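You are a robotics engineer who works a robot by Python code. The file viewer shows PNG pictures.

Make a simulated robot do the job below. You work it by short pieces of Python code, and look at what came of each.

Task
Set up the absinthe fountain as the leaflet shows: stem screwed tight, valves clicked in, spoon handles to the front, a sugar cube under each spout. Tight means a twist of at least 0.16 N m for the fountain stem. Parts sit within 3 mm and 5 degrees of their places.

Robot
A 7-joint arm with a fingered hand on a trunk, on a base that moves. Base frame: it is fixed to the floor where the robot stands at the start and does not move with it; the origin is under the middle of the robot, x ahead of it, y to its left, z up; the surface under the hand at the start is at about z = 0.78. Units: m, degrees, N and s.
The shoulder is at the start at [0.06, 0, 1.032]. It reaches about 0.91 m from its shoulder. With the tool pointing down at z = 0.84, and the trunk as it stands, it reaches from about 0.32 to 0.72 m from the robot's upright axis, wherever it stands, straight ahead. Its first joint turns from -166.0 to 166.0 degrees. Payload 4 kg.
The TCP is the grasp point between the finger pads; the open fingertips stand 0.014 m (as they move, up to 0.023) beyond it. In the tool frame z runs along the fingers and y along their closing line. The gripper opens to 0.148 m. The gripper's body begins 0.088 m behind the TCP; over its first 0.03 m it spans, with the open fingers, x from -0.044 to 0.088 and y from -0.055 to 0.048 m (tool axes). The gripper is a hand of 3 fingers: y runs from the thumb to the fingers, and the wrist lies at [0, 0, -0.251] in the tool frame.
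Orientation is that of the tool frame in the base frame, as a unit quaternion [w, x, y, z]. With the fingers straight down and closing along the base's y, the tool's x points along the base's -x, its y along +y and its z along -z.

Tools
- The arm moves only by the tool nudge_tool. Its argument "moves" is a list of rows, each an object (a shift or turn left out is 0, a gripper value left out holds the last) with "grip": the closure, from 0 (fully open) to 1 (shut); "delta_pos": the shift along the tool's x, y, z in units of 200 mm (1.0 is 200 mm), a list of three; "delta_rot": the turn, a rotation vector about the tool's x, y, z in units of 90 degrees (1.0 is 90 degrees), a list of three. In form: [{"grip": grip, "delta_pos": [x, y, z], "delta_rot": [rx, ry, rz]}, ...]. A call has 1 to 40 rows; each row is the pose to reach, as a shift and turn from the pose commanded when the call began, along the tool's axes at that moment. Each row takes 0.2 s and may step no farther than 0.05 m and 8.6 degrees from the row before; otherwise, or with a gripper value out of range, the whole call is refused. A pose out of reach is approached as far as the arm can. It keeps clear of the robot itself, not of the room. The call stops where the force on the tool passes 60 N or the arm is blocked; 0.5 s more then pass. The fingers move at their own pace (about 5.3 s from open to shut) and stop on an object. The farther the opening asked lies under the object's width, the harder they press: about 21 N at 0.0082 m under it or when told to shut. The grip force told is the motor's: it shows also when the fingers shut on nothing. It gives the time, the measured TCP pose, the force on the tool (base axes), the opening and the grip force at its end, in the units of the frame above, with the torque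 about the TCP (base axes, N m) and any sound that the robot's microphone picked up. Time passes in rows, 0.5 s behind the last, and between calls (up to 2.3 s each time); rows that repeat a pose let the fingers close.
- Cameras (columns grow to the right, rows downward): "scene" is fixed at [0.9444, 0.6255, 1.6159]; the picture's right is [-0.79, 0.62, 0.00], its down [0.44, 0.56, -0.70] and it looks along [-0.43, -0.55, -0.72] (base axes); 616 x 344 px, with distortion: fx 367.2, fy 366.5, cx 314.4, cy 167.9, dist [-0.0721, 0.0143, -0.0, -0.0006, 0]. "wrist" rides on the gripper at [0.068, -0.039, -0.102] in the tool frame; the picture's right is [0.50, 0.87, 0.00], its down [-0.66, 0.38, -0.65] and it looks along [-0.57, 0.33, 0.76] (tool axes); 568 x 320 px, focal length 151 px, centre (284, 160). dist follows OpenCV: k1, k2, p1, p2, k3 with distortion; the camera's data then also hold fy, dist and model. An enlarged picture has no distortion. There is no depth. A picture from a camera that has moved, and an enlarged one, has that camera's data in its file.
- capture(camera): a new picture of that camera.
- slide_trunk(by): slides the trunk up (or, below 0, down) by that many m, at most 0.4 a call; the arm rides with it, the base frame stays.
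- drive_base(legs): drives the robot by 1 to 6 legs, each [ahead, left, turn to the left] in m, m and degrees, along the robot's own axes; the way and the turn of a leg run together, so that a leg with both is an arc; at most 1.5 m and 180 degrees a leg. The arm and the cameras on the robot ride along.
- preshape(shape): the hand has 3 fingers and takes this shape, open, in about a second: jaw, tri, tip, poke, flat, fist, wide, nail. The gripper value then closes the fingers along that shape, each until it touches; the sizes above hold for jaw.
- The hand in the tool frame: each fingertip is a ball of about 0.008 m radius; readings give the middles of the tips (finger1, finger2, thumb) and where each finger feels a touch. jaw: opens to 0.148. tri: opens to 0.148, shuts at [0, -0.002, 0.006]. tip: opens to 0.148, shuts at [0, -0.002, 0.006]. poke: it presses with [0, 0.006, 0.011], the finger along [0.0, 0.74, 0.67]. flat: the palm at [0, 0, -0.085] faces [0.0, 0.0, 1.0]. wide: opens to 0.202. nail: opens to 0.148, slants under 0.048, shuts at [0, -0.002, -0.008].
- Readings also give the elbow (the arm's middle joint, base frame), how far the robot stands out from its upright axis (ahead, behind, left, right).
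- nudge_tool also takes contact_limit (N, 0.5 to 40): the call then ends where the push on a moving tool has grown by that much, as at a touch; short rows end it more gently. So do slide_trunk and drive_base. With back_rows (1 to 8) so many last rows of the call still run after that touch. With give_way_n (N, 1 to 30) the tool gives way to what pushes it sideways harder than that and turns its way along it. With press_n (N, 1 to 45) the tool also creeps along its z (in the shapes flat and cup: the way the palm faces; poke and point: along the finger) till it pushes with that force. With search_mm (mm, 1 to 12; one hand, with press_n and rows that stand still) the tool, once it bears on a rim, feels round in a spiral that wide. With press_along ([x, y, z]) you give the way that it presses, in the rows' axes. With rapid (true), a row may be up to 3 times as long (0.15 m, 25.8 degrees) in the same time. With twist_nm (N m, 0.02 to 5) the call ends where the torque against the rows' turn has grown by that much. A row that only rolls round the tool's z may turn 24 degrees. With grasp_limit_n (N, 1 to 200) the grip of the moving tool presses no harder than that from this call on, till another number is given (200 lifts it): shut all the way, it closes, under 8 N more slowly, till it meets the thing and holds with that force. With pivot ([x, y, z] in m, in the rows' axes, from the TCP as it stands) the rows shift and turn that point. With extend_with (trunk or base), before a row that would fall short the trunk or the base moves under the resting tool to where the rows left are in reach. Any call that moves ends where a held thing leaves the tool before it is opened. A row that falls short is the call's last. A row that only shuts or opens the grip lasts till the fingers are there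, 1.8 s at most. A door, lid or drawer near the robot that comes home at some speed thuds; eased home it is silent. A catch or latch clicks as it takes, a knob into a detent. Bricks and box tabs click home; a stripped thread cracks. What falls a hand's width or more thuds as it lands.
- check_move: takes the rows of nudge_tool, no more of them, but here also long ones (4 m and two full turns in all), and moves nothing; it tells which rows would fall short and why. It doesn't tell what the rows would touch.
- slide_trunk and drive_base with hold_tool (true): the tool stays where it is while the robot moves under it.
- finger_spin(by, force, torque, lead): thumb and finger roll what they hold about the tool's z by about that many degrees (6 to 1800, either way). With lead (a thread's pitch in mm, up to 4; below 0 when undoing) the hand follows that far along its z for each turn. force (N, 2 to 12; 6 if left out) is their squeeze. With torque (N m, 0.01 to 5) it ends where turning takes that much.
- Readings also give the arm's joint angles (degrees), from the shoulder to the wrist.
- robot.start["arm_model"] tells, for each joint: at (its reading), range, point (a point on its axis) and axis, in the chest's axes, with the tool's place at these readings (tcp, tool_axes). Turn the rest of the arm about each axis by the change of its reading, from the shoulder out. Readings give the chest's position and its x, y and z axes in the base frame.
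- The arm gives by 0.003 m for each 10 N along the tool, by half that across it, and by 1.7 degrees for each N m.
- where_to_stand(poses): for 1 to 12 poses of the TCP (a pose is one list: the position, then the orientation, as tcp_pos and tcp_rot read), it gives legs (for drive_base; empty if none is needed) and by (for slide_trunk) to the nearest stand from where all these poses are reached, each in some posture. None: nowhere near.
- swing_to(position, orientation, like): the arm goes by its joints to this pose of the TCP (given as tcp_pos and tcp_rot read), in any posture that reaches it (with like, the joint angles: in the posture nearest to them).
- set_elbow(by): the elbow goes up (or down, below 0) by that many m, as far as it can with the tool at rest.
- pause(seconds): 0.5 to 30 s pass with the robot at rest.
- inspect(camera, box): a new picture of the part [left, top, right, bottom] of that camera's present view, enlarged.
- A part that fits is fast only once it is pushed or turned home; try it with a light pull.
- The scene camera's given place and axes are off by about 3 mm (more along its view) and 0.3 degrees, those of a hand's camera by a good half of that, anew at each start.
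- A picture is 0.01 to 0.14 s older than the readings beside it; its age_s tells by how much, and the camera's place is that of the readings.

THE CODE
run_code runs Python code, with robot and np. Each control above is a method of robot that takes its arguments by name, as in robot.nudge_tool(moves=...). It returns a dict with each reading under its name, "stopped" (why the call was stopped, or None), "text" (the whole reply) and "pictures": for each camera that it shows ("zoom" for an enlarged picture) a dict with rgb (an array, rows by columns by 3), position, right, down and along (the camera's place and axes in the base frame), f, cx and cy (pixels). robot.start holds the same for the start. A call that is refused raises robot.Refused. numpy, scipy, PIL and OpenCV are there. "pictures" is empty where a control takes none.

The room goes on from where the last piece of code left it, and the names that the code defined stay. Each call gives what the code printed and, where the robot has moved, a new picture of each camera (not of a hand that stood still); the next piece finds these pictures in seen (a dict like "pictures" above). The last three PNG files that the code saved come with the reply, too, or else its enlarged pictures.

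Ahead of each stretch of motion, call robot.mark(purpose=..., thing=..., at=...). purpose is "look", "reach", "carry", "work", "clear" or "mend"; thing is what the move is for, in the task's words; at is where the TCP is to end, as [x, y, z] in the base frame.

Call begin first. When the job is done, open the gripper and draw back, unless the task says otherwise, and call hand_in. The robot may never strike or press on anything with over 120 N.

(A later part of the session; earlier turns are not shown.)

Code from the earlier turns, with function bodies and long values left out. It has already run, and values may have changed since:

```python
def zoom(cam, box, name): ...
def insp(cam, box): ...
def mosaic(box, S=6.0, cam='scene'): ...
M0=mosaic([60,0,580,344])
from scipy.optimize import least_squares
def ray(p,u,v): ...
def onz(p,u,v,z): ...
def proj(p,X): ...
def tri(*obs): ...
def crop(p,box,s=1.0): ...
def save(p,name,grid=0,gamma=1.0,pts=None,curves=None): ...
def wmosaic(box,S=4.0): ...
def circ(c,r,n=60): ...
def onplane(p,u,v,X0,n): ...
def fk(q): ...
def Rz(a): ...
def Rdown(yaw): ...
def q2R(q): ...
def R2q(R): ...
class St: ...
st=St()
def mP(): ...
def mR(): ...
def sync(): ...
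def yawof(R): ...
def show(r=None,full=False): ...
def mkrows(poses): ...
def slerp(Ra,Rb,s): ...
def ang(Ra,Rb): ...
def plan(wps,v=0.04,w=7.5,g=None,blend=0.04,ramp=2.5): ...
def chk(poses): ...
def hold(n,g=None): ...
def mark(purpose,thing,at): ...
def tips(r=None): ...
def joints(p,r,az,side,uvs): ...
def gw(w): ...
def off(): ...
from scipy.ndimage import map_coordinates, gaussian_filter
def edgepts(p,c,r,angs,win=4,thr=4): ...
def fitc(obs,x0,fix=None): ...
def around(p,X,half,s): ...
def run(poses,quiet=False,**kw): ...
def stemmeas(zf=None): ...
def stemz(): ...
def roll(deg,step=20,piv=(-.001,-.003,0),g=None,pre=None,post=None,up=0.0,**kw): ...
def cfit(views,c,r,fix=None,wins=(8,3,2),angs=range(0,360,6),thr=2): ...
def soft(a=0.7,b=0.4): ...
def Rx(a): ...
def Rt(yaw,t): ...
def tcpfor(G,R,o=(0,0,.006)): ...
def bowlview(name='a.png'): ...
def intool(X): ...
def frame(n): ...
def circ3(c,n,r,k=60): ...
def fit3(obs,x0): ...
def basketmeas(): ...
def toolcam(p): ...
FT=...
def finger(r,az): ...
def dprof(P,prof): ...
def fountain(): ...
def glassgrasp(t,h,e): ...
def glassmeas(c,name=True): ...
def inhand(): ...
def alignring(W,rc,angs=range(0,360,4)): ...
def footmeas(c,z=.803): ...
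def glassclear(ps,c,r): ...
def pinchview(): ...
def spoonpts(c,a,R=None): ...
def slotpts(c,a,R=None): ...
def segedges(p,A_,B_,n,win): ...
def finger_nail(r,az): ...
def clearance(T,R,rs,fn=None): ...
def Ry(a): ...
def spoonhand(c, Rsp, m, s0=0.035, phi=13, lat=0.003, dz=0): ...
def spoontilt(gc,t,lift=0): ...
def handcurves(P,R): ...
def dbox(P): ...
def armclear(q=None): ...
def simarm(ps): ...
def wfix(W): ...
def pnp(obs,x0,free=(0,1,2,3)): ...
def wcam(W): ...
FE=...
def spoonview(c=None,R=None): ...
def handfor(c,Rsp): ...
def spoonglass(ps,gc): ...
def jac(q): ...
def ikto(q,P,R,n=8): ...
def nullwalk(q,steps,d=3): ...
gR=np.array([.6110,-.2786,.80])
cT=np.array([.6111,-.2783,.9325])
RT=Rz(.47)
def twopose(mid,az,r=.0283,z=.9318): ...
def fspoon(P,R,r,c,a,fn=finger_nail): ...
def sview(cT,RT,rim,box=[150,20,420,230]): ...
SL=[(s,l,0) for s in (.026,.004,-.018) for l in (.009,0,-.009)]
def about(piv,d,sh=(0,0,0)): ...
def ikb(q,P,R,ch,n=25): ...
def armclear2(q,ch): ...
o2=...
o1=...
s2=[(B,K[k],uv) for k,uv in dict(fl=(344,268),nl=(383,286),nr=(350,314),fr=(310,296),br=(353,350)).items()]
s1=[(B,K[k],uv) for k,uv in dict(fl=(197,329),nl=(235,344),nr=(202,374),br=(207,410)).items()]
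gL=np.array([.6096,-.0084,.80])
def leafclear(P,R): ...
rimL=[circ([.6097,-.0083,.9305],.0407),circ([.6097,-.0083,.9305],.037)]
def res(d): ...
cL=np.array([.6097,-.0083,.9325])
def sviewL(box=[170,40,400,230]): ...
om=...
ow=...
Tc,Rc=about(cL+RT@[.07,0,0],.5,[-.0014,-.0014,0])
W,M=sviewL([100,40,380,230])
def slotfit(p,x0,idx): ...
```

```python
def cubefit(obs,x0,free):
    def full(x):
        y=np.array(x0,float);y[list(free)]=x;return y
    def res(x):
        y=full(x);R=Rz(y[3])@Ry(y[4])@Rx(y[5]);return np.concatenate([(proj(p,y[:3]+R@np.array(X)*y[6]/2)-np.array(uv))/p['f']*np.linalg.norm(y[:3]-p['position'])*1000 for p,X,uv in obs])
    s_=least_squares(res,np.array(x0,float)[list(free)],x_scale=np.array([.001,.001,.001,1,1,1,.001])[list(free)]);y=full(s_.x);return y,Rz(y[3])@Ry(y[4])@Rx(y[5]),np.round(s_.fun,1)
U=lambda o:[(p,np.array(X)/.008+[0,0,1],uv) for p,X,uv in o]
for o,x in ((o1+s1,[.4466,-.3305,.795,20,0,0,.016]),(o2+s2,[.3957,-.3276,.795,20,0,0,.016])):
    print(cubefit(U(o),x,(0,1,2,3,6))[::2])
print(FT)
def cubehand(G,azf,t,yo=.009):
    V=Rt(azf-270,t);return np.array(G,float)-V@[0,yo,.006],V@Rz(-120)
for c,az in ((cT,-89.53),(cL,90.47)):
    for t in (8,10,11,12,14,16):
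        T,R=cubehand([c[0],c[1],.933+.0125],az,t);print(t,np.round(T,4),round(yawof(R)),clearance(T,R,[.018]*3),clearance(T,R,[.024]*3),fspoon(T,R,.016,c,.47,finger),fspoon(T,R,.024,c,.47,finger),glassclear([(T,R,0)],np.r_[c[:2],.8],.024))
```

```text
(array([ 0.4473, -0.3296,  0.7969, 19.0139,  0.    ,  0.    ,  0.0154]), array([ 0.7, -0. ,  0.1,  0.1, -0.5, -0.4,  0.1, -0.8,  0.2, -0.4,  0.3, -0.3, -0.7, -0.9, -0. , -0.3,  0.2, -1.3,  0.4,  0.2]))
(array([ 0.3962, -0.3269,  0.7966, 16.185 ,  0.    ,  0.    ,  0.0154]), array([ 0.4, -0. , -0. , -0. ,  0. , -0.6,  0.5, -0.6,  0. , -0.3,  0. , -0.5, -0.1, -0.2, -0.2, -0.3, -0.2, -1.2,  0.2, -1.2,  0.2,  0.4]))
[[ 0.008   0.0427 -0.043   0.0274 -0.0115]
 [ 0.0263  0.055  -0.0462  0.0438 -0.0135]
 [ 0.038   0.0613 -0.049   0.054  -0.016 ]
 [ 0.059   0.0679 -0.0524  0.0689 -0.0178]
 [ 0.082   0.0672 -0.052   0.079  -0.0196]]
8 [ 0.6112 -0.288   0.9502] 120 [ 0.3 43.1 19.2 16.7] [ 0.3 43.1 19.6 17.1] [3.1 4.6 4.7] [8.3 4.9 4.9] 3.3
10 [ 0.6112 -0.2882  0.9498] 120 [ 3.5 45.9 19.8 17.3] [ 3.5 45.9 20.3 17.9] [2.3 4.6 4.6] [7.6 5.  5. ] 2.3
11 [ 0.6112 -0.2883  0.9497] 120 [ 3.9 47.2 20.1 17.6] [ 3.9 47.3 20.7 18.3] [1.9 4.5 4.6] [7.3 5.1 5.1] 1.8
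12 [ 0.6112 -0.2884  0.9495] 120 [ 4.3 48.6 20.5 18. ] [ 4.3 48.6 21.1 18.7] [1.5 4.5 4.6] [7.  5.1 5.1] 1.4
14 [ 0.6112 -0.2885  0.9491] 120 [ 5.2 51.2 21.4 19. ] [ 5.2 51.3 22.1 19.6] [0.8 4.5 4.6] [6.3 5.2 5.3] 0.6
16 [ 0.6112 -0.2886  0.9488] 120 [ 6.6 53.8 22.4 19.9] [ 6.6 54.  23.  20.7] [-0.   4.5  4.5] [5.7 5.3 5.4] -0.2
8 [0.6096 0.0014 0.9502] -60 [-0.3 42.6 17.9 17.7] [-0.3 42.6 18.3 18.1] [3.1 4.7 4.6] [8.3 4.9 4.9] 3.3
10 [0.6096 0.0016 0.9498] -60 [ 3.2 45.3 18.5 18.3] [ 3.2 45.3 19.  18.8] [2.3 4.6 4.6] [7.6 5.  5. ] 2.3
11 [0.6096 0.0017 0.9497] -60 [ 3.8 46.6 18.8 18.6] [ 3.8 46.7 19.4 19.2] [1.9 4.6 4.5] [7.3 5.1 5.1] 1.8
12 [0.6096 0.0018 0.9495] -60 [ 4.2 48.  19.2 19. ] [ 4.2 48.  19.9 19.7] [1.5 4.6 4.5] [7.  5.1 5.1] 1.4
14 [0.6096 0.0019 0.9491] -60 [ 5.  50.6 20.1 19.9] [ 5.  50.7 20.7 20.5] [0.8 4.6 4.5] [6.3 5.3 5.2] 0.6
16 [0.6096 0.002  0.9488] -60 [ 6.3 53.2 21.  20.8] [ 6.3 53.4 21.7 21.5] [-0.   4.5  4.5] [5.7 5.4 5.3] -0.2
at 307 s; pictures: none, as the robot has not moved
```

```python
k1=np.array([.4470,-.3300,.796]);k2=np.array([.3960,-.3272,.796])
Tk,Rk=cubehand(k1+[0,0,.0045],19,4);Tkh=Tk+[0,0,.03];print(Tk,yawof(Rk))
Tx=np.array([.685,.105,.975])
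psA=hold(1,gw(.03))+plan([(st.P+[0,0,.03],st.R),([.70,.06,.965],st.R),(Tx,st.R)],v=.018,w=4,blend=[.008,.03],ramp=3)
for (P,R,g) in psA: print(np.round(P,4),clearance(P,R,[.023]*3,finger_nail),fspoon(P,R,.023,cL,.47),spoonglass([(P,R,g)],gL)[1])
print('open',clearance(Tx,st.R,[.082]*3),fspoon(Tx,st.R,.082,cL,.47,finger))
P0,R0_=st.P.copy(),st.R.copy();st.P=Tx
psB=plan([([.54,.105,.975],st.R),([.455,-.02,.95],slerp(st.R,Rk,.3)),(Tkh+[0,.02,.035],Rk),(Tkh,Rk)],v=.027,w=4,blend=[.06,.07,.03],ramp=2,g=gw(.032));st.P=P0
def leafclear2(P,R,r):
    pts=np.vstack([P+finger(r,az)[0]@R.T for az in (30,150,270)]+[P+R@[.074,-.043,-.102]]);rad=np.r_[np.full(len(pts)-1,.0115),.02]
    L=np.array([[.51+(.363-.51)*s,y_,.78+.27*s] for s in np.linspace(0,1,30) for y_ in np.linspace(.125,.3,20)])
    return round((np.linalg.norm(pts[:,None]-L[None],axis=2)-rad[:,None]).min()*1000)
for i,(P,R,g) in enumerate(psB):
    r_=max(.024,.082-.0028*max(0,i-1));print(np.round(P,3),round(r_,3),clearance(P,R,[r_]*3),fspoon(P,R,r_,cL,.47,finger).min(),fspoon(P,R,r_,cT,.47,finger).min(),glassclear([(P,R,0)],gL,r_),glassclear([(P,R,0)],gR,r_),leafclear2(P,R,r_))
print(fspoon(Tk,Rk,.024,cT,.47,finger), dbox((spoonpts(cT,.47)-Tk)@Rk).min(),dbox((spoonpts(cT,.47)-Tkh)@Rk).min(),min(dbox((spoonpts(cT,.47)-P)@R).min() for P,R,g in psB))
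```

```text
[ 0.4559 -0.3269  0.8059] -131.00000000000003
[ 0.6931 -0.004   0.924 ] [31.1 99.1 65.6 37.5] [2.4 6.1 1.5] 2.6
[ 0.6931 -0.004   0.927 ] [31.1 99.  65.2 36.6] [2.6 6.2 1.7] 5.1
[ 0.6931 -0.004   0.9358] [31.4 99.4 64.5 34.1] [7.  9.8 6.4] 12.8
[ 0.6932 -0.0032  0.9504] [ 32.3 100.8  64.5  30.9] [19.8 20.7 19.4] 25.9
[0.6948 0.0122 0.9568] [ 38.8 107.6  67.1  41.8] [33.4 23.8 32.8] 35.8
[0.6967 0.0295 0.9598] [ 47.1 115.7  71.9  56.7] [47.8 27.8 47.1] 45.7
[0.6981 0.0467 0.9628] [ 56.9 123.4  75.9  72.3] [63.7 36.  61.5] 57.6
[0.6969 0.0639 0.9661] [ 66.8 130.8  76.2  87.6] [80.2 44.7 75.3] 64.3
[0.6931 0.0807 0.9696] [ 76.3 137.6  76.2 102.2] [96.9 56.2 89.2] 68.5
[0.6886 0.0942 0.9726] [ 84.4 143.5  77.5 114.1] [110.6  67.3 101. ] 72.5
[0.6859 0.1023 0.9744] [ 89.6 147.5  79.3 121.4] [118.9  74.3 108.3] 75.5
[0.685 0.105 0.975] [ 91.4 148.9  80.  123.8] [121.6  76.7 110.8] 76.6
open [ 91.4 158.2  74.9 125.1] [152.4  36.2 127.6]
[0.678 0.105 0.975] 0.082 [ 88.1 154.2  68.9 123.6] 36.4 280.5 47.2 264.4 162
[0.658 0.105 0.975] 0.082 [ 79.6 143.3  51.8 120.5] 34.5 278.5 36.0 260.3 144
[0.631 0.105 0.975] 0.079 [ 72.6 132.1  33.8 120. ] 31.4 280.0 30.6 259.7 123
[0.604 0.105 0.975] 0.076 [ 71.  125.2  27.1 124.6] 32.6 282.4 30.5 261.4 101
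[0.577 0.103 0.975] 0.074 [ 73.  121.2  34.4 132.1] 34.1 285.0 30.6 263.5 80
[0.551 0.095 0.973] 0.071 [ 74.6 116.2  48.5 138.3] 33.8 281.9 35.0 261.3 59
[0.529 0.081 0.97 ] 0.068 [ 74.7 107.9  64.2 141.9] 33.0 271.6 44.1 253.4 42
[0.51  0.061 0.966] 0.065 [ 73.7  96.3  80.3 143.2] 41.7 257.4 55.6 241.3 38
[0.495 0.039 0.962] 0.062 [ 74.4  84.1  93.5 144.8] 54.6 241.8 56.9 227.6 48
[0.481 0.017 0.957] 0.06 [ 79.2  75.7 106.3 149.1] 48.0 225.7 49.6 214.6 64
[ 0.47  -0.007  0.952] 0.057 [ 82.4  72.7 108.9 154.3] 35.2 208.7 47.6 201.5 87
[ 0.462 -0.032  0.946] 0.054 [ 77.8  75.7 106.  156.4] 34.6 191.2 48.8 187.8 94
[ 0.457 -0.058  0.939] 0.051 [ 68.6  82.7 103.9 148.5] 38.5 173.2 52.8 173.3 107
[ 0.455 -0.084  0.932] 0.048 [ 59.9  87.1 103.1 141. ] 51.8 154.7 61.8 158.2 126
[ 0.455 -0.11   0.925] 0.046 [ 50.4  77.9 104.9 135.3] 71.9 136.4 75.3 143.3 147
[ 0.455 -0.136  0.918] 0.043 [ 43.7  70.4 110.4 132.8] 94.2 120.1 91.8 130.4 170
[ 0.455 -0.162  0.911] 0.04 [ 41.6  69.6 119.2 133.6] 117.5 106.9 110.1 120.1 193
[ 0.456 -0.188  0.904] 0.037 [ 44.2  75.4 130.  136.7] 142.2 98.1 131.1 100.4 217
[ 0.456 -0.214  0.896] 0.034 [ 51.1  85.6 140.7 141.6] 167.9 80.7 154.4 80.3 242
[ 0.456 -0.24   0.889] 0.032 [ 61.3 100.7 145.3 150. ] 194.1 57.8 179.0 63.9 267
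[ 0.456 -0.266  0.882] 0.029 [ 74.5 111.  148.3 161.6] 220.6 40.8 204.4 53.0 292
[ 0.456 -0.292  0.875] 0.026 [ 90.5 114.  155.6 168.2] 247.4 36.7 230.4 49.6 317
[ 0.456 -0.313  0.859] 0.024 [ 99.1 122.9 167.7 173.5] 270.5 43.5 252.7 55.3 337
[ 0.456 -0.324  0.842] 0.024 [100.6 134.3 178.6 181. ] 282.8 51.6 264.7 60.7 346
[ 0.456 -0.327  0.836] 0.024 [101.6 138.4 182.5 183.9] 287.0 54.6 268.7 62.6 349
[ 65.4 117.6 114.6] 0.05104674254148202 0.0531351607103924 0.05087224147823859
at 307 s; pictures: none, as the robot has not moved
```

```python
psA=hold(2,gw(.028))+plan([(st.P+[.002,0,.03],st.R),([.70,.06,.965],st.R),(Tx,st.R)],v=.018,w=4,blend=[.008,.03],ramp=3)
mark('clear','spoon',Tx)
r=run(psA)
assert not r['stopped']
mark('reach','sugar cube',Tk)
st.r=robot.preshape(shape='jaw');show()
psB=plan([([.54,.105,.975],st.R),([.455,-.02,.95],slerp(st.R,Rk,.3)),(Tkh+[0,.02,.035],Rk),(Tkh,Rk)],v=.027,w=4,blend=[.06,.07,.03],ramp=2,g=gw(.032))
r=run(psB,grasp_limit_n=20)
W=wcam(wmosaic([230,90,340,200],6));W=crop(W,[0,0,660,660],1.5)
def cubepts(c,R,a=.016):
    s=np.array([[1,1],[1,-1],[-1,-1],[-1,1],[1,1]])*a/2
    return [np.array(c)+np.c_[s,np.full(5,z)]@R.T for z in (a/2,-a/2)]+[np.array(c)+np.array([[*q,a/2],[*q,-a/2]])@R.T for q in s[:4]]
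save(W,'a.png',50,.7,curves=cubepts(k1,Rz(19)))
u,v=proj(M0,cL+[.025,0,0]);u=u/6+60;v=v/6;M=mosaic([int(u-45),int(v-35),int(u+45),int(v+30)]);M=crop(M,[40,90,500,350],2.6);save(M,'b.png',50,.7,curves=rimL+[spoonpts(cL,0,RT)]);print(slotfit(M,[.6097,-.0083,.933,0],range(9)))
```

```text
tcp_pos: [0.685, 0.1048, 0.9762] | force: [0.2, -0.3, 0.0] | torque: [0.0, 0.03, 0.05] | grip_width: 0.0271 | grip_force: 0.0 | fingertips: [[0.0187, 0.0112, -0.008], [-0.0188, 0.0105, -0.0074], [-0.0001, -0.022, -0.0079]] | joint angles: [-23.8, 59.0, -15.6, 51.0, 14.1, 71.4, 37.6]
  yaw -116.40 z-axis [ 0.0011 -0.0017 -1.    ] cmd-meas mm [ 0.   0.2 -1.2]
tcp_pos: [0.6849, 0.105, 0.976] | force: [-0.2, 0.1, 0.8] | torque: [0.0, 0.01, 0.0] | grip_width: 0.142 | grip_force: 0.0 | fingertips: [[0.0706, 0.0402, 0.0056], [-0.0706, 0.0399, 0.0057], [0.0011, -0.0796, 0.007]] | joint angles: [-23.8, 59.0, -15.6, 51.0, 14.1, 71.5, 37.6]
  yaw -116.40 z-axis [ 0.0011 -0.0017 -1.    ] cmd-meas mm [ 0.1  0.  -1. ]
tcp_pos: [0.4553, -0.3267, 0.8363] | force: [0.8, -1.3, 0.7] | torque: [-0.02, 0.02, 0.02] | grip_width: 0.0322 | grip_force: 0.0 | fingertips: [[0.0212, 0.0123, 0.006], [-0.0204, 0.012, 0.0059], [-0.0003, -0.0233, 0.0064]] | joint angles: [19.1, 48.4, -17.1, 105.4, 19.4, 31.7, -6.8]
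  yaw -130.92 z-axis [-0.0632 -0.0157 -0.9979] cmd-meas mm [ 0.5847 -0.2408 -0.4424]
[609.53  -8.92   0.52]
at 317 s; pictures: scene, wrist, a.png, b.png
```

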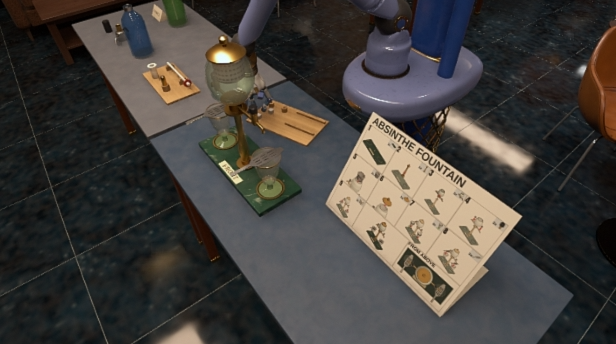

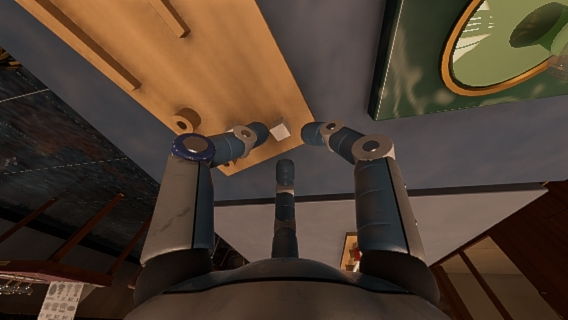

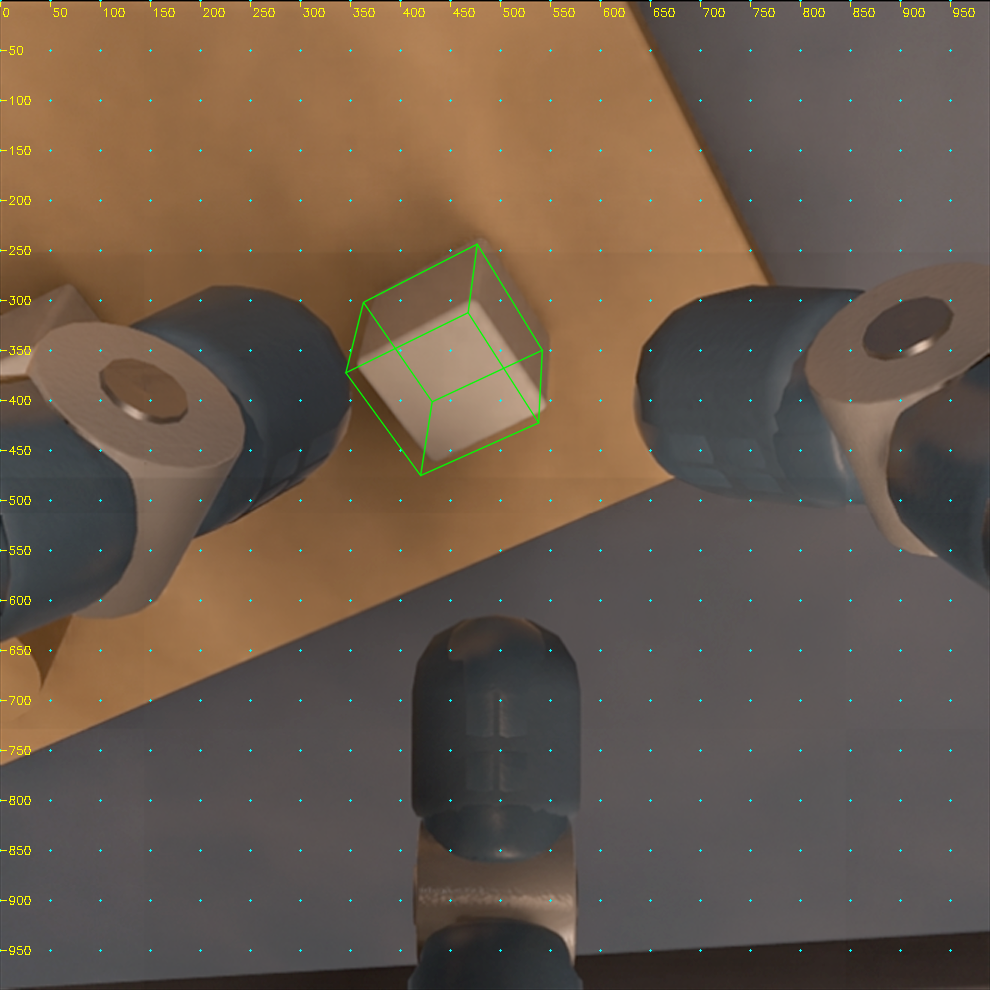

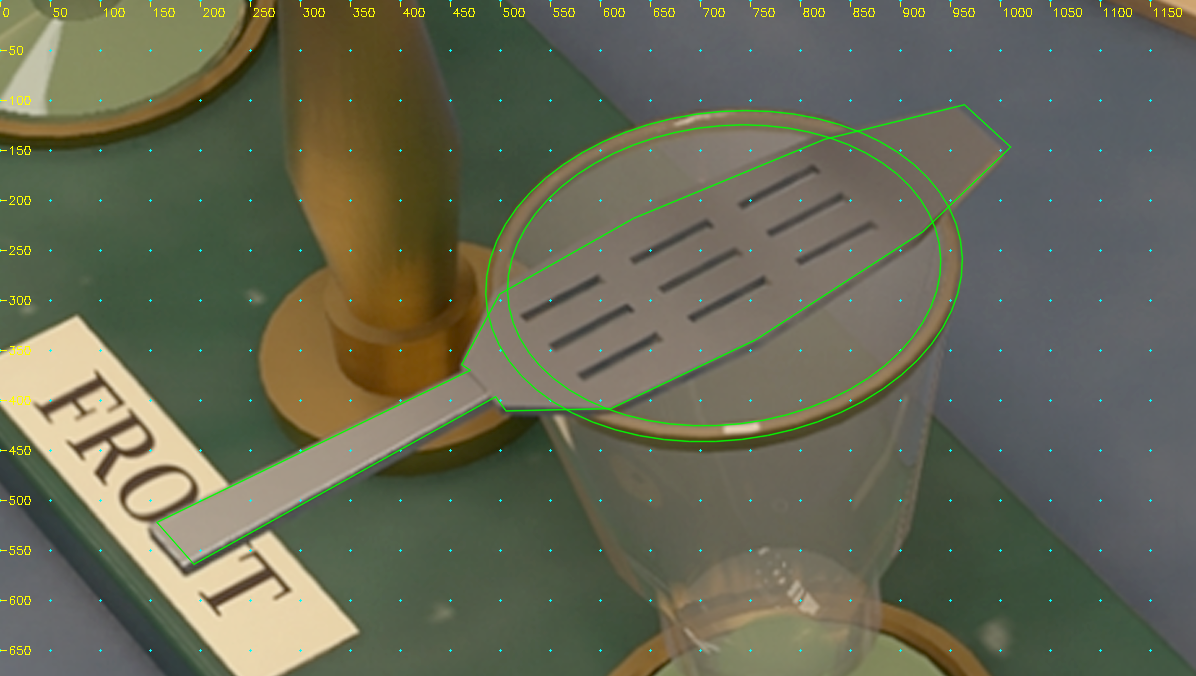

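```python
oc=[(W,X,uv) for X,uv in [((1,1,1),(473,297)),((1,-1,1),(547,406)),((-1,-1,1),(433,462)),((-1,1,1),(356,360)),((1,1,-1),(483,235)),((1,-1,-1),(550,341))]]
x=list(k1)+[19,0,0,.0155]
print(cubefit(oc,x,(0,1,3,6))[::2]);print(cubefit(oc+U(s1),x,(0,1,2,3,6))[::2]);print(cubefit(oc+U(o1),x,(0,1,2,3,6))[::2]);print(cubefit(oc+U(s1+o1),x,(0,1,2,3,6))[::2])
print(W['position'])
Wb=wcam(wmosaic([150,0,330,190],4));save(Wb,'a.png',50,.7)
```

```text
(array([ 0.4484, -0.3286,  0.796 , 20.369 ,  0.    ,  0.    ,  0.0156]), array([ 0.2,  0.3, -0.1,  0.1, -0.1, -0. ,  0.1,  0.2,  0. , -0.2, -0.1, -0.5]))
(array([ 0.4488, -0.327 ,  0.7986, 19.2146,  0.    ,  0.    ,  0.0152]), array([ 0.3,  0.3, -0.3,  0.2, -0.4, -0.3,  0.1, -0.1,  0.1, -0.1, -0.3, -0.4, -0.8, -0.2, -0.2,  0.3,  0.1, -0.8,  0.3,  0.6]))
(array([ 0.4477, -0.329 ,  0.7968, 21.2329,  0.    ,  0.    ,  0.0156]), array([-0.7,  1.2, -0.6,  0.9, -0.6,  0.9, -0.7,  1.3, -0.8,  0.6, -0.6,  0.2,  1. , -0.1,  0.7, -0.4,  0.7, -0.8,  1.1, -0.8,  0.4, -0.7,  0.8,
       -1. ]))
(array([ 0.4477, -0.329 ,  0.7968, 20.2916,  0.    ,  0.    ,  0.0155]), array([-0.5,  1.3, -0.8,  1. , -0.8,  0.7, -0.6,  1.1, -0.6,  0.7, -0.8,  0.3, -1. , -0.4, -0. ,  0.1,  0.4, -0.8,  0.6,  0.8,  1.2, -0.3,  0.7,
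       -0.4,  0.5, -0.8,  1. , -1. ,  0.6, -0.7,  0.8, -0.9]))
[ 0.4753 -0.2492  0.9354]
at 317 s; pictures: a.png
```

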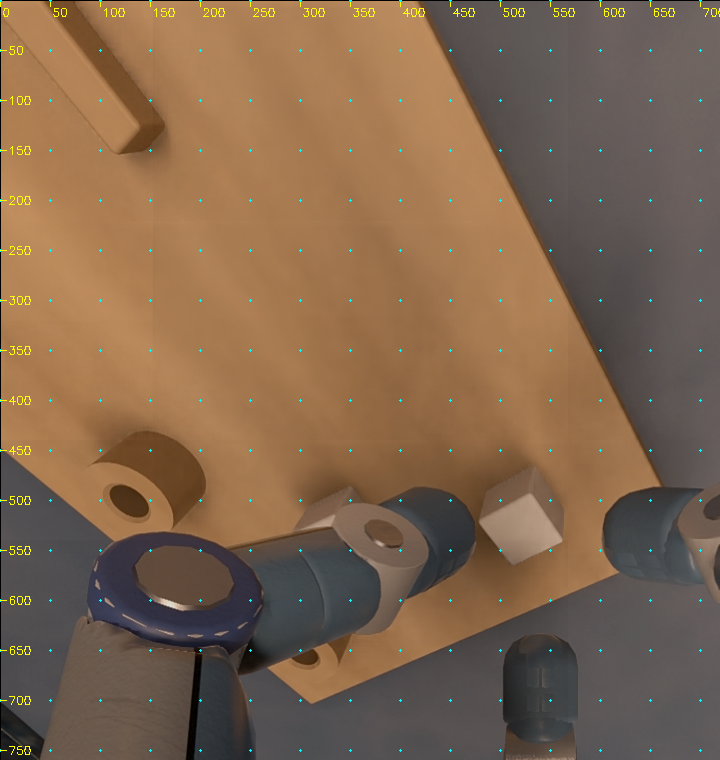

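```python
k1=np.array([.4482,-.3290,.796]);W1h=W;oc1=oc
Tk,Rk=cubehand(k1+[0,0,.0042],20,4.5)
mark('reach','sugar cube',Tk)
run(plan([(Tk+off()*.7,Rk)],v=.006,w=2),contact_limit=3)
def cview(c=None,R=None,extra=[]):
    W=wcam(wmosaic([230,100,340,210],6));W=crop(W,[0,0,660,660],1.5)
    save(W,'a.png',50,.7,curves=([] if c is None else cubepts(c,R))+extra,pts=list(tips()));return W
W=cview();print((tips()-k1)@Rz(20))
```

```text
tcp_pos: [0.4595, -0.325, 0.8043] | force: [0.6, 0.1, 0.3] | torque: [0.0, 0.03, -0.01] | grip_width: 0.0322 | grip_force: 0.1 | fingertips: [[0.0212, 0.0123, 0.006], [-0.0204, 0.012, 0.0059], [-0.0003, -0.0233, 0.0064]] | joint angles: [19.5, 52.9, -15.8, 103.8, 19.7, 28.7, -7.2]
  yaw -130.05 z-axis [-0.0722 -0.0248 -0.9971] cmd-meas mm [-2.0172 -0.9388  0.8657]
[[ 0.036  -0.0002  0.0004]
 [-0.0001 -0.0207  0.0033]
 [-0.0004  0.0199  0.0029]]
at 319 s; pictures: scene, wrist, a.png
```

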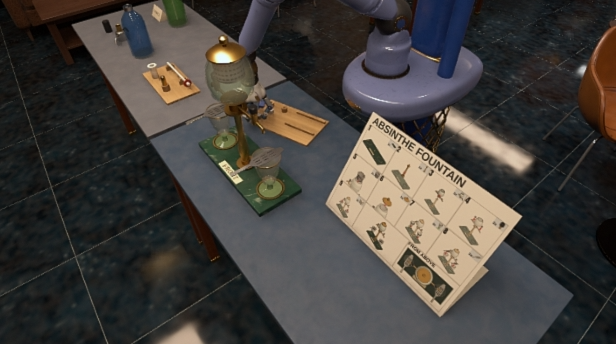

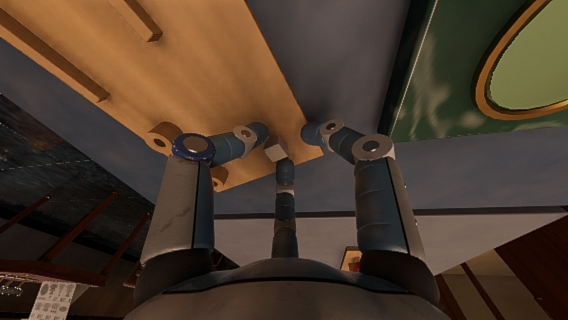

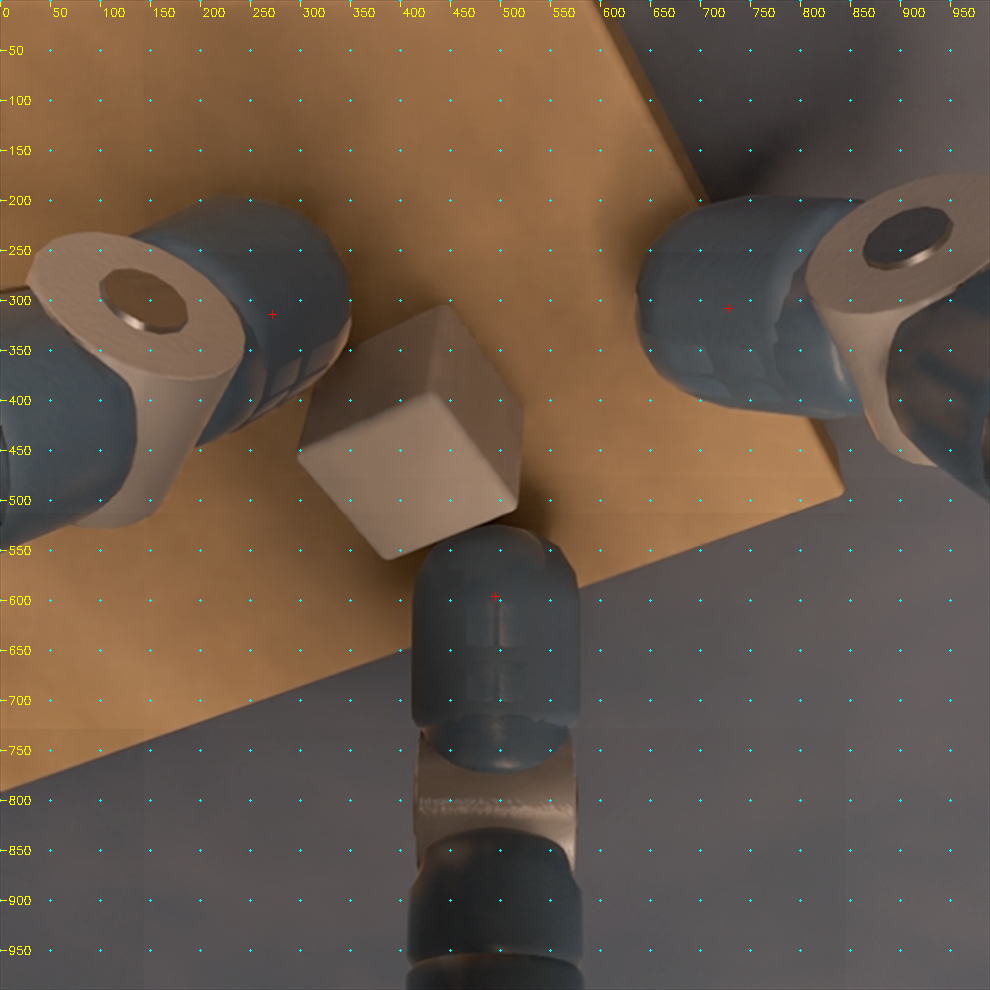

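```python
oc=[(W,X,uv) for X,uv in [((1,1,1),(431,392)),((1,-1,1),(519,507)),((-1,-1,1),(386,562)),((-1,1,1),(295,458)),((1,1,-1),(445,301)),((1,-1,-1),(525,412))]]
x=list(k1)+[20,0,0,.0155]
print(cubefit(oc,x,(0,1,3,6))[::2]);y,Rc_,e=cubefit(oc,x,(0,1,2,3));print(y,e);print(cubefit(oc+oc1,x,(0,1,2,3,6))[::2])
print((tips()-y[:3])@Rc_)
y,Rc_,e=cubefit(oc,x,(0,1,3,6));print((tips()-y[:3])@Rc_)
```

```text
(array([ 0.4505, -0.3278,  0.796 , 21.3918,  0.    ,  0.    ,  0.0156]), array([-0. ,  0.3, -0.1,  0.1,  0.1, -0. , -0. , -0. ,  0.1, -0.1, -0. , -0.2]))
[ 0.4506 -0.3275  0.7964 21.3908  0.      0.      0.0155] [-0.   0.3 -0.1  0.1  0.1 -0.  -0.  -0.   0.1 -0.1 -0.  -0.2]
(array([ 0.4477, -0.3331,  0.7886, 20.8487,  0.    ,  0.    ,  0.0165]), array([-0.8,  0.2, -1.1, -0.1, -0.9, -0.3, -0.8, -0.3, -0.7, -0.1, -0.9, -0.3,  1. ,  0.5,  0.9,  0.3,  0.7,  0.2,  0.8,  0.5,  0.8, -0.2,  0.8,
       -0.5]))
[[ 0.0331 -0.0016  0.    ]
 [-0.0034 -0.0212  0.0029]
 [-0.0027  0.0194  0.0024]]
[[ 0.0334 -0.0013  0.0004]
 [-0.0032 -0.021   0.0033]
 [-0.0025  0.0197  0.0029]]
at 319 s; pictures: none, as the robot has not moved
```

```python
Tk2,Rk2=cubehand(y[:3]+[0,0,.0042],21,7);Tk2=Tk2+off();print(Tk2-st.P)
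mark('reach','sugar cube',Tk2)
run([((st.P+Tk2)/2,slerp(st.R,Rk2,.5),gw(.028)),(Tk2,Rk2,gw(.023))]+[(Tk2,Rk2,gw(.0135))]*2,grasp_limit_n=3)
W=cview()
if st.r['grip_force']>1.5:
    mark('carry','sugar cube',st.P+[0,0,.02])
    run(plan([(st.P+[0,0,.02],st.R)],v=.006,w=2));save(W,'c.png',50,.7);W=cview()
```

```text
[0.     0.0007 0.0008]
tcp_pos: [0.4585, -0.3243, 0.8063] | force: [0.3, 0.5, -0.3] | mean force: [-0.19, -0.1, 0.12] | torque: [0.0, 0.0, 0.0] | grip_width: 0.0173 | grip_force: 3.0 | fingertips: [[0.0114, 0.0064, 0.0036], [-0.013, 0.0089, 0.0059], [-0.0002, -0.0166, 0.0058]] | touch: [-, [-0.0102, 0.0042, 0.0068], [-0.0035, -0.0105, 0.0057]] | joint angles: [16.7, 54.0, -17.9, 102.2, 18.2, 31.0, -5.1]
  yaw -129.08 z-axis [-0.1125 -0.0425 -0.9927] cmd-meas mm [-0.9962 -0.9642 -0.3759]
tcp_pos: [0.4579, -0.3244, 0.827] | force: [0.2, -0.2, 0.0] | torque: [0.0, 0.01, -0.01] | grip_width: 0.0168 | grip_force: 2.9 | fingertips: [[0.0114, 0.0064, 0.0036], [-0.013, 0.0089, 0.0059], [-0.0002, -0.0166, 0.0058]] | touch: [-, [-0.0097, 0.0029, 0.0059], [-0.0033, -0.0109, 0.0061]] | joint angles: [16.1, 51.1, -18.9, 103.3, 17.4, 32.9, -4.9]
  yaw -128.97 z-axis [-0.1106 -0.0417 -0.993 ] cmd-meas mm [-0.3962 -0.8642 -1.0759]
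at 323 s; pictures: scene, wrist, c.png, a.png
```

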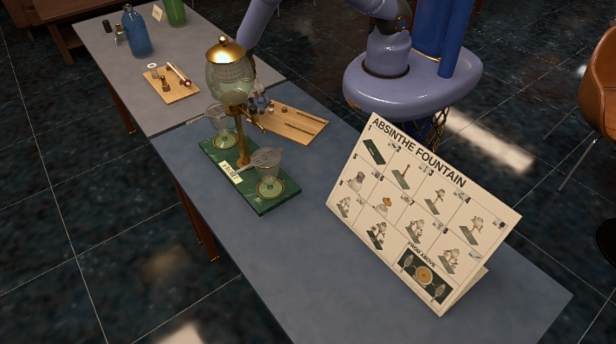

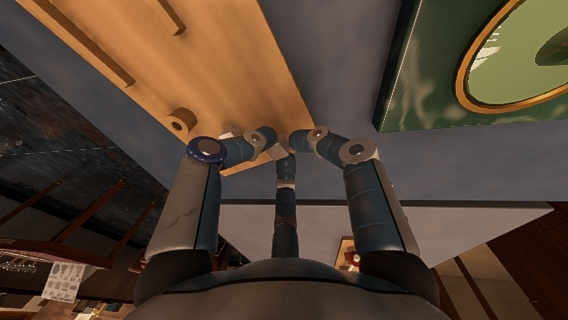

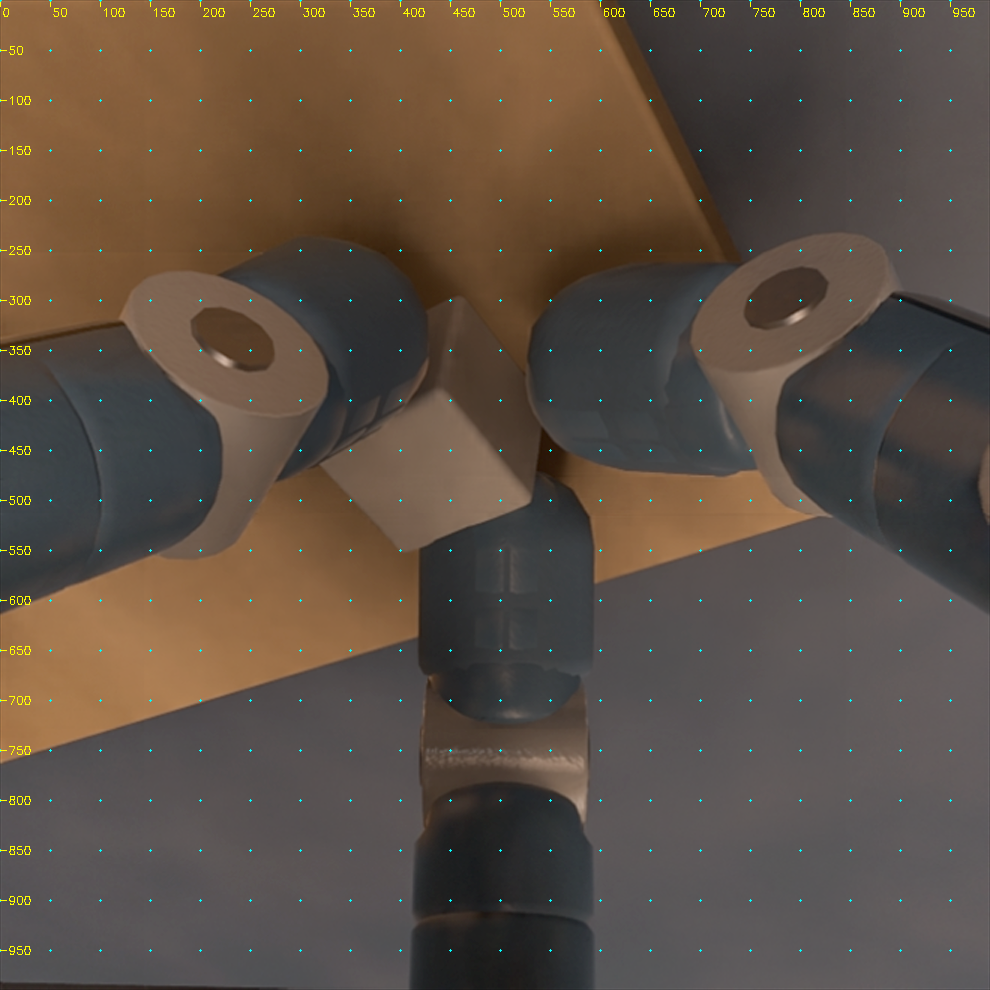

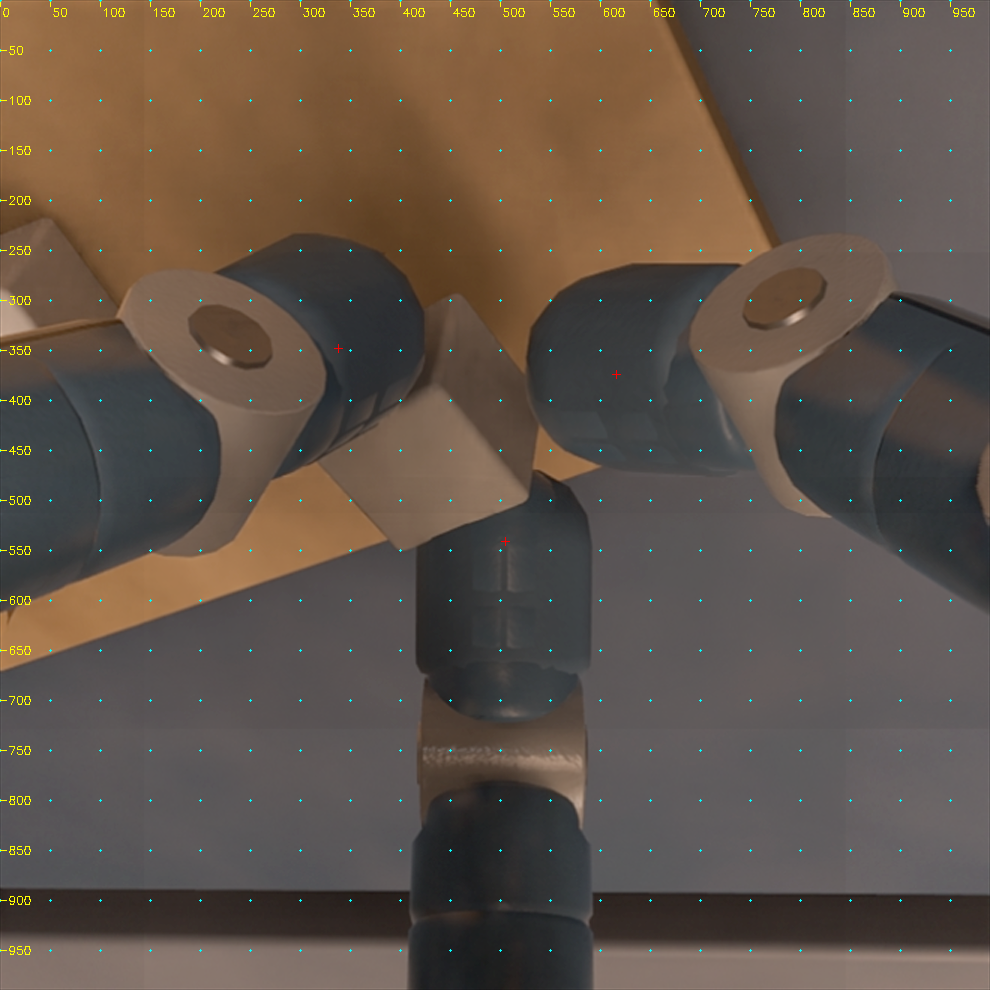

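```python
oc=[(W,X,uv) for X,uv in [((1,1,1),(439,384)),((1,-1,1),(530,496)),((-1,-1,1),(401,552)),((1,1,-1),(458,290))]]
x=list(y[:3]+[0,0,.02])+[21,0,0,.0156]
print(cubefit(oc,x,(0,1,2,3))[::2]);print(cubefit(oc,x,range(6))[::2])
yc,Rc_,e=cubefit(oc,x,(0,1,3,4));print(yc,e);print((tips()-yc[:3])@Rc_)
hc=mR().T@(yc[:3]-mP());hR=mR().T@Rc_
def cubeplace(c,az,tilt,lift):
    Rc=Rz(az)@Ry(tilt);piv=np.array([c[0],c[1],.933+lift])+Rz(az)@[.0078,0,0]
    return handfor(piv+Rc@[-.0078,0,.0079],Rc)
Tp,Rp=cubeplace(cT,-89.53,5,.006);print(Tp,yawof(Rp),Rp[:,2])
T0,R0_=cubeplace(cT,-89.53,5,0);print(clearance(T0,R0_,[.016]*3),fspoon(T0,R0_,.016,cT,.47,finger))
ps=plan([(st.P+[.004,-.012,.07],slerp(st.R,Rp,.2)),([.50,-.385,.968],slerp(st.R,Rp,.65)),([Tp[0],-.385,.966],Rp),(Tp+[0,-.035,.003],Rp)],v=.022,w=7.5,blend=[.035,.05,.04],ramp=2)
def bodyspoon(P,R,c): return round(dbox((spoonpts(c,.47)-P)@R).min()*1000)
for (P,R,g),q in zip(ps+[(Tp,Rp,0)],simarm(ps+[(Tp,Rp,0)])):
    print(np.round(P,4),clearance(P,R,[.016]*3),fspoon(P,R,.016,cT,.47,finger),glassclear([(P,R,0)],gR,.016),bodyspoon(P,R,cT),armclear(q))
print(q);chk(ps)
```

```text
(array([ 0.4499, -0.3272,  0.8179, 24.5286,  0.    ,  0.    ,  0.0156]), array([-0.1,  0.1, -0. ,  0.1,  0.1, -0.1,  0. , -0.1]))
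(array([ 0.4498, -0.3274,  0.8177, 24.4143,  0.842 , -0.6099,  0.0156]), array([ 0. , -0. , -0. ,  0.1,  0. , -0. , -0. , -0. ]))
[ 0.4494 -0.3287  0.816  24.1832  0.9962  0.      0.0156] [ 0.1  0.1 -0.1 -0.1  0.1 -0.3 -0.1  0.2]
[[ 0.022  -0.0001  0.0063]
 [ 0.0012 -0.0133  0.006 ]
 [ 0.0012  0.0152  0.0063]]
[ 0.6117 -0.2893  0.9579] 117.2975477524443 [ 0.0057  0.1871 -0.9823]
[ 6.1 48.  19.1 19.3] [4.3 6.7 6.5]
[ 0.4578 -0.3262  0.8313] [ 86.2 137.6 178.2 179.9] [ 50.4 106.5 103.4] 62.8 45 88.3
[ 0.4587 -0.3289  0.8472] [ 88.9 127.7 173.7 169.6] [ 49.2 109.6 100. ] 60.5 47 90.9
[ 0.46   -0.3326  0.8682] [ 91.  117.5 169.6 157.4] [ 50.2 116.7  99. ] 59.0 46 97.7
[ 0.4624 -0.3372  0.8873] [ 73.1 111.6 167.7 146.5] [ 54.5 123.4  97.6] 59.8 50 107.0
[ 0.4662 -0.3428  0.9025] [ 56.6 110.4 167.5 137.1] [ 62.9 119.   92.6] 64.6 58 116.8
[ 0.4712 -0.3493  0.9141] [ 44.3 112.9 167.9 128.8] [ 74.6 116.4  85.3] 72.5 67 126.4
[ 0.4767 -0.3561  0.9244] [ 39.5 118.  168.7 121.9] [ 85.5 114.9  79.5] 82.2 79 133.3
[ 0.4822 -0.3629  0.9347] [ 43.7 125.  169.8 116.1] [ 94.4 114.4  76.2] 88.8 92 139.6
[ 0.4877 -0.3697  0.9449] [ 55.8 133.2 171.  109.7] [100.4 114.7  75.7] 85.9 107 146.0
[ 0.4951 -0.3756  0.9538] [ 71.1 140.5 169.  101. ] [104.5 114.1  75.9] 82.9 123 150.7
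[ 0.5057 -0.3801  0.9604] [ 86.5 145.6 160.5  90.8] [106.9 111.   75.8] 78.5 136 152.1
[ 0.5194 -0.3832  0.9648] [ 98.9 145.8 150.1  80.7] [107.8 105.8  76.3] 72.9 141 150.4
[ 0.5364 -0.3847  0.9669] [ 94.1 139.1 137.9  71.8] [105.9  99.   75.5] 66.8 142 145.5
[ 0.5562 -0.385   0.967 ] [ 88.1 132.5 124.8  66.7] [102.2  91.4  74.7] 60.8 142 138.0
[ 0.5767 -0.385   0.9666] [ 83.5 127.5 109.5  68.8] [100.3  83.8  75. ] 57.1 143 130.2
[ 0.597  -0.3823  0.966 ] [ 78.4 122.4  91.3  74.9] [96.  76.8 72.8] 53.9 140 121.5
[ 0.6102 -0.3666  0.9645] [ 63.2 108.6  67.9  69.2] [79.2 59.3 58.9] 41.0 132 109.0
[ 0.6117 -0.3454  0.9626] [44.3 92.3 49.6 52.8] [58.4 39.5 39.5] 25.1 124 97.7
[ 0.6117 -0.3295  0.9613] [31.9 81.4 38.3 40.9] [43.1 26.2 26.2] 18.6 119 89.2
[ 0.6117 -0.3243  0.9609] [28.2 78.1 34.9 37.3] [38.2 22.4 22.3] 17.9 118 86.3
[ 0.6117 -0.2893  0.9579] [ 5.2 48.5 20.1 20.3] [ 9.5 12.6 12.4] 13.9 108 65.8
[  5.1916  56.9214 -39.7171  69.9916  44.108   73.0336 103.2688]
20 rows: every row is in reach
fingertips at the last pose, as now bent (base frame): [[0.612, -0.335, 0.954], [0.598, -0.315, 0.956], [0.626, -0.315, 0.956]]
at 323 s; pictures: scene, wrist
```

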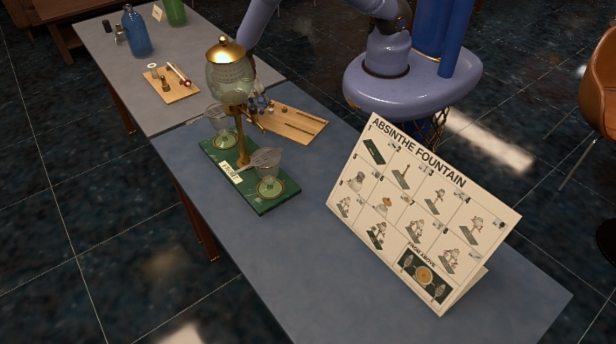

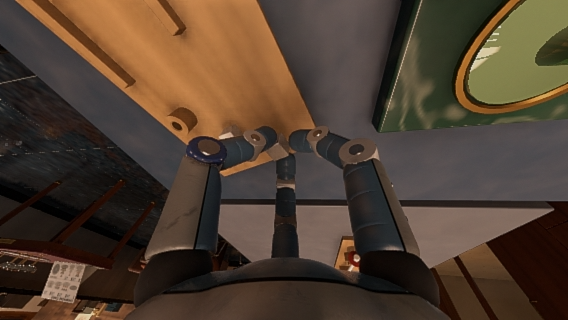

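```python
x[2]=.8172;yc,Rc_,e=cubefit(oc,x,(0,1,3,4));print(yc,e)
hc=mR().T@(yc[:3]-mP());hR=mR().T@Rc_
Tp,Rp=cubeplace(cT,-89.53,5,.006);print(Tp,clearance(Tp,Rp,[.016]*3))
ps=plan([(st.P+[.004,-.012,.07],slerp(st.R,Rp,.2)),([.505,-.375,.968],slerp(st.R,Rp,.65)),([Tp[0],-.365,.966],Rp),(Tp+[0,-.025,.002],Rp)],v=.022,w=7.5,blend=[.035,.05,.04],ramp=2)
print(min(clearance(P,R,[.016]*3).min() for P,R,g in ps))
mark('carry','sugar cube',Tp-[0,0,.006])
r=run(ps)
if not r['stopped']: run(plan([(Tp+[0,-.001,0],Rp)],v=.005,w=3),contact_limit=3)
W=wcam(wmosaic([200,70,380,230],6));save(W,'a.png',50,.7,curves=[spoonpts(cT+[0,0,.0005],.47)]+cubepts(mP()+mR()@hc,mR()@hR))
def scube(c,cv=None,half=26):
    u,v=proj(M0,c+[0,0,.01]);u=u/6+60;v=v/6;M=mosaic([int(u-45),int(v-35),int(u+45),int(v+30)]);M=crop(M,[150,120,390,300],4);save(M,'b.png',50,.7,curves=cv);return M
M=scube(cT,cubepts(mP()+mR()@hc,mR()@hR));print(mP()+mR()@hc)
```

```text
[ 0.4497 -0.3278  0.8172 24.2316  0.8879  0.      0.0156] [ 0.1  0.1 -0.   0.   0.  -0.1 -0.1  0. ]
[ 0.6109 -0.2886  0.9567] [ 4.9 47.8 20.5 19.2]
21.2
tcp_pos: [0.61, -0.3141, 0.96] | force: [-0.1, 0.1, 0.1] | torque: [0.01, 0.03, -0.06] | grip_width: 0.0175 | grip_force: 3.3 | fingertips: [[0.0114, 0.0064, 0.0036], [-0.0145, 0.0079, 0.0067], [-0.0007, -0.017, 0.0054]] | touch: [-, [-0.0106, 0.0025, 0.0065], [-0.0031, -0.0111, 0.0051]] | joint angles: [8.8, 58.4, -39.0, 66.1, 43.8, 75.0, 102.4]
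  yaw 117.28 z-axis [ 0.0092  0.1948 -0.9808] cmd-meas mm [ 0.8977  0.5169 -1.3125]
tcp_pos: [0.6118, -0.2908, 0.9576] | force: [0.3, -0.8, -0.3] | torque: [0.0, -0.01, -0.01] | grip_width: 0.0175 | grip_force: 3.3 | fingertips: [[0.0114, 0.0064, 0.0036], [-0.0145, 0.0079, 0.0067], [-0.0007, -0.017, 0.0054]] | touch: [-, [-0.011, 0.0029, 0.0063], [-0.0029, -0.0107, 0.0052]] | joint angles: [5.0, 57.3, -40.4, 70.0, 45.2, 73.5, 102.6]
  yaw 117.28 z-axis [ 0.0092  0.1948 -0.9808] cmd-meas mm [-0.9023  1.2169 -0.9125]
[ 0.612  -0.2812  0.9485]
at 329 s; pictures: scene, wrist, a.png, b.png
```

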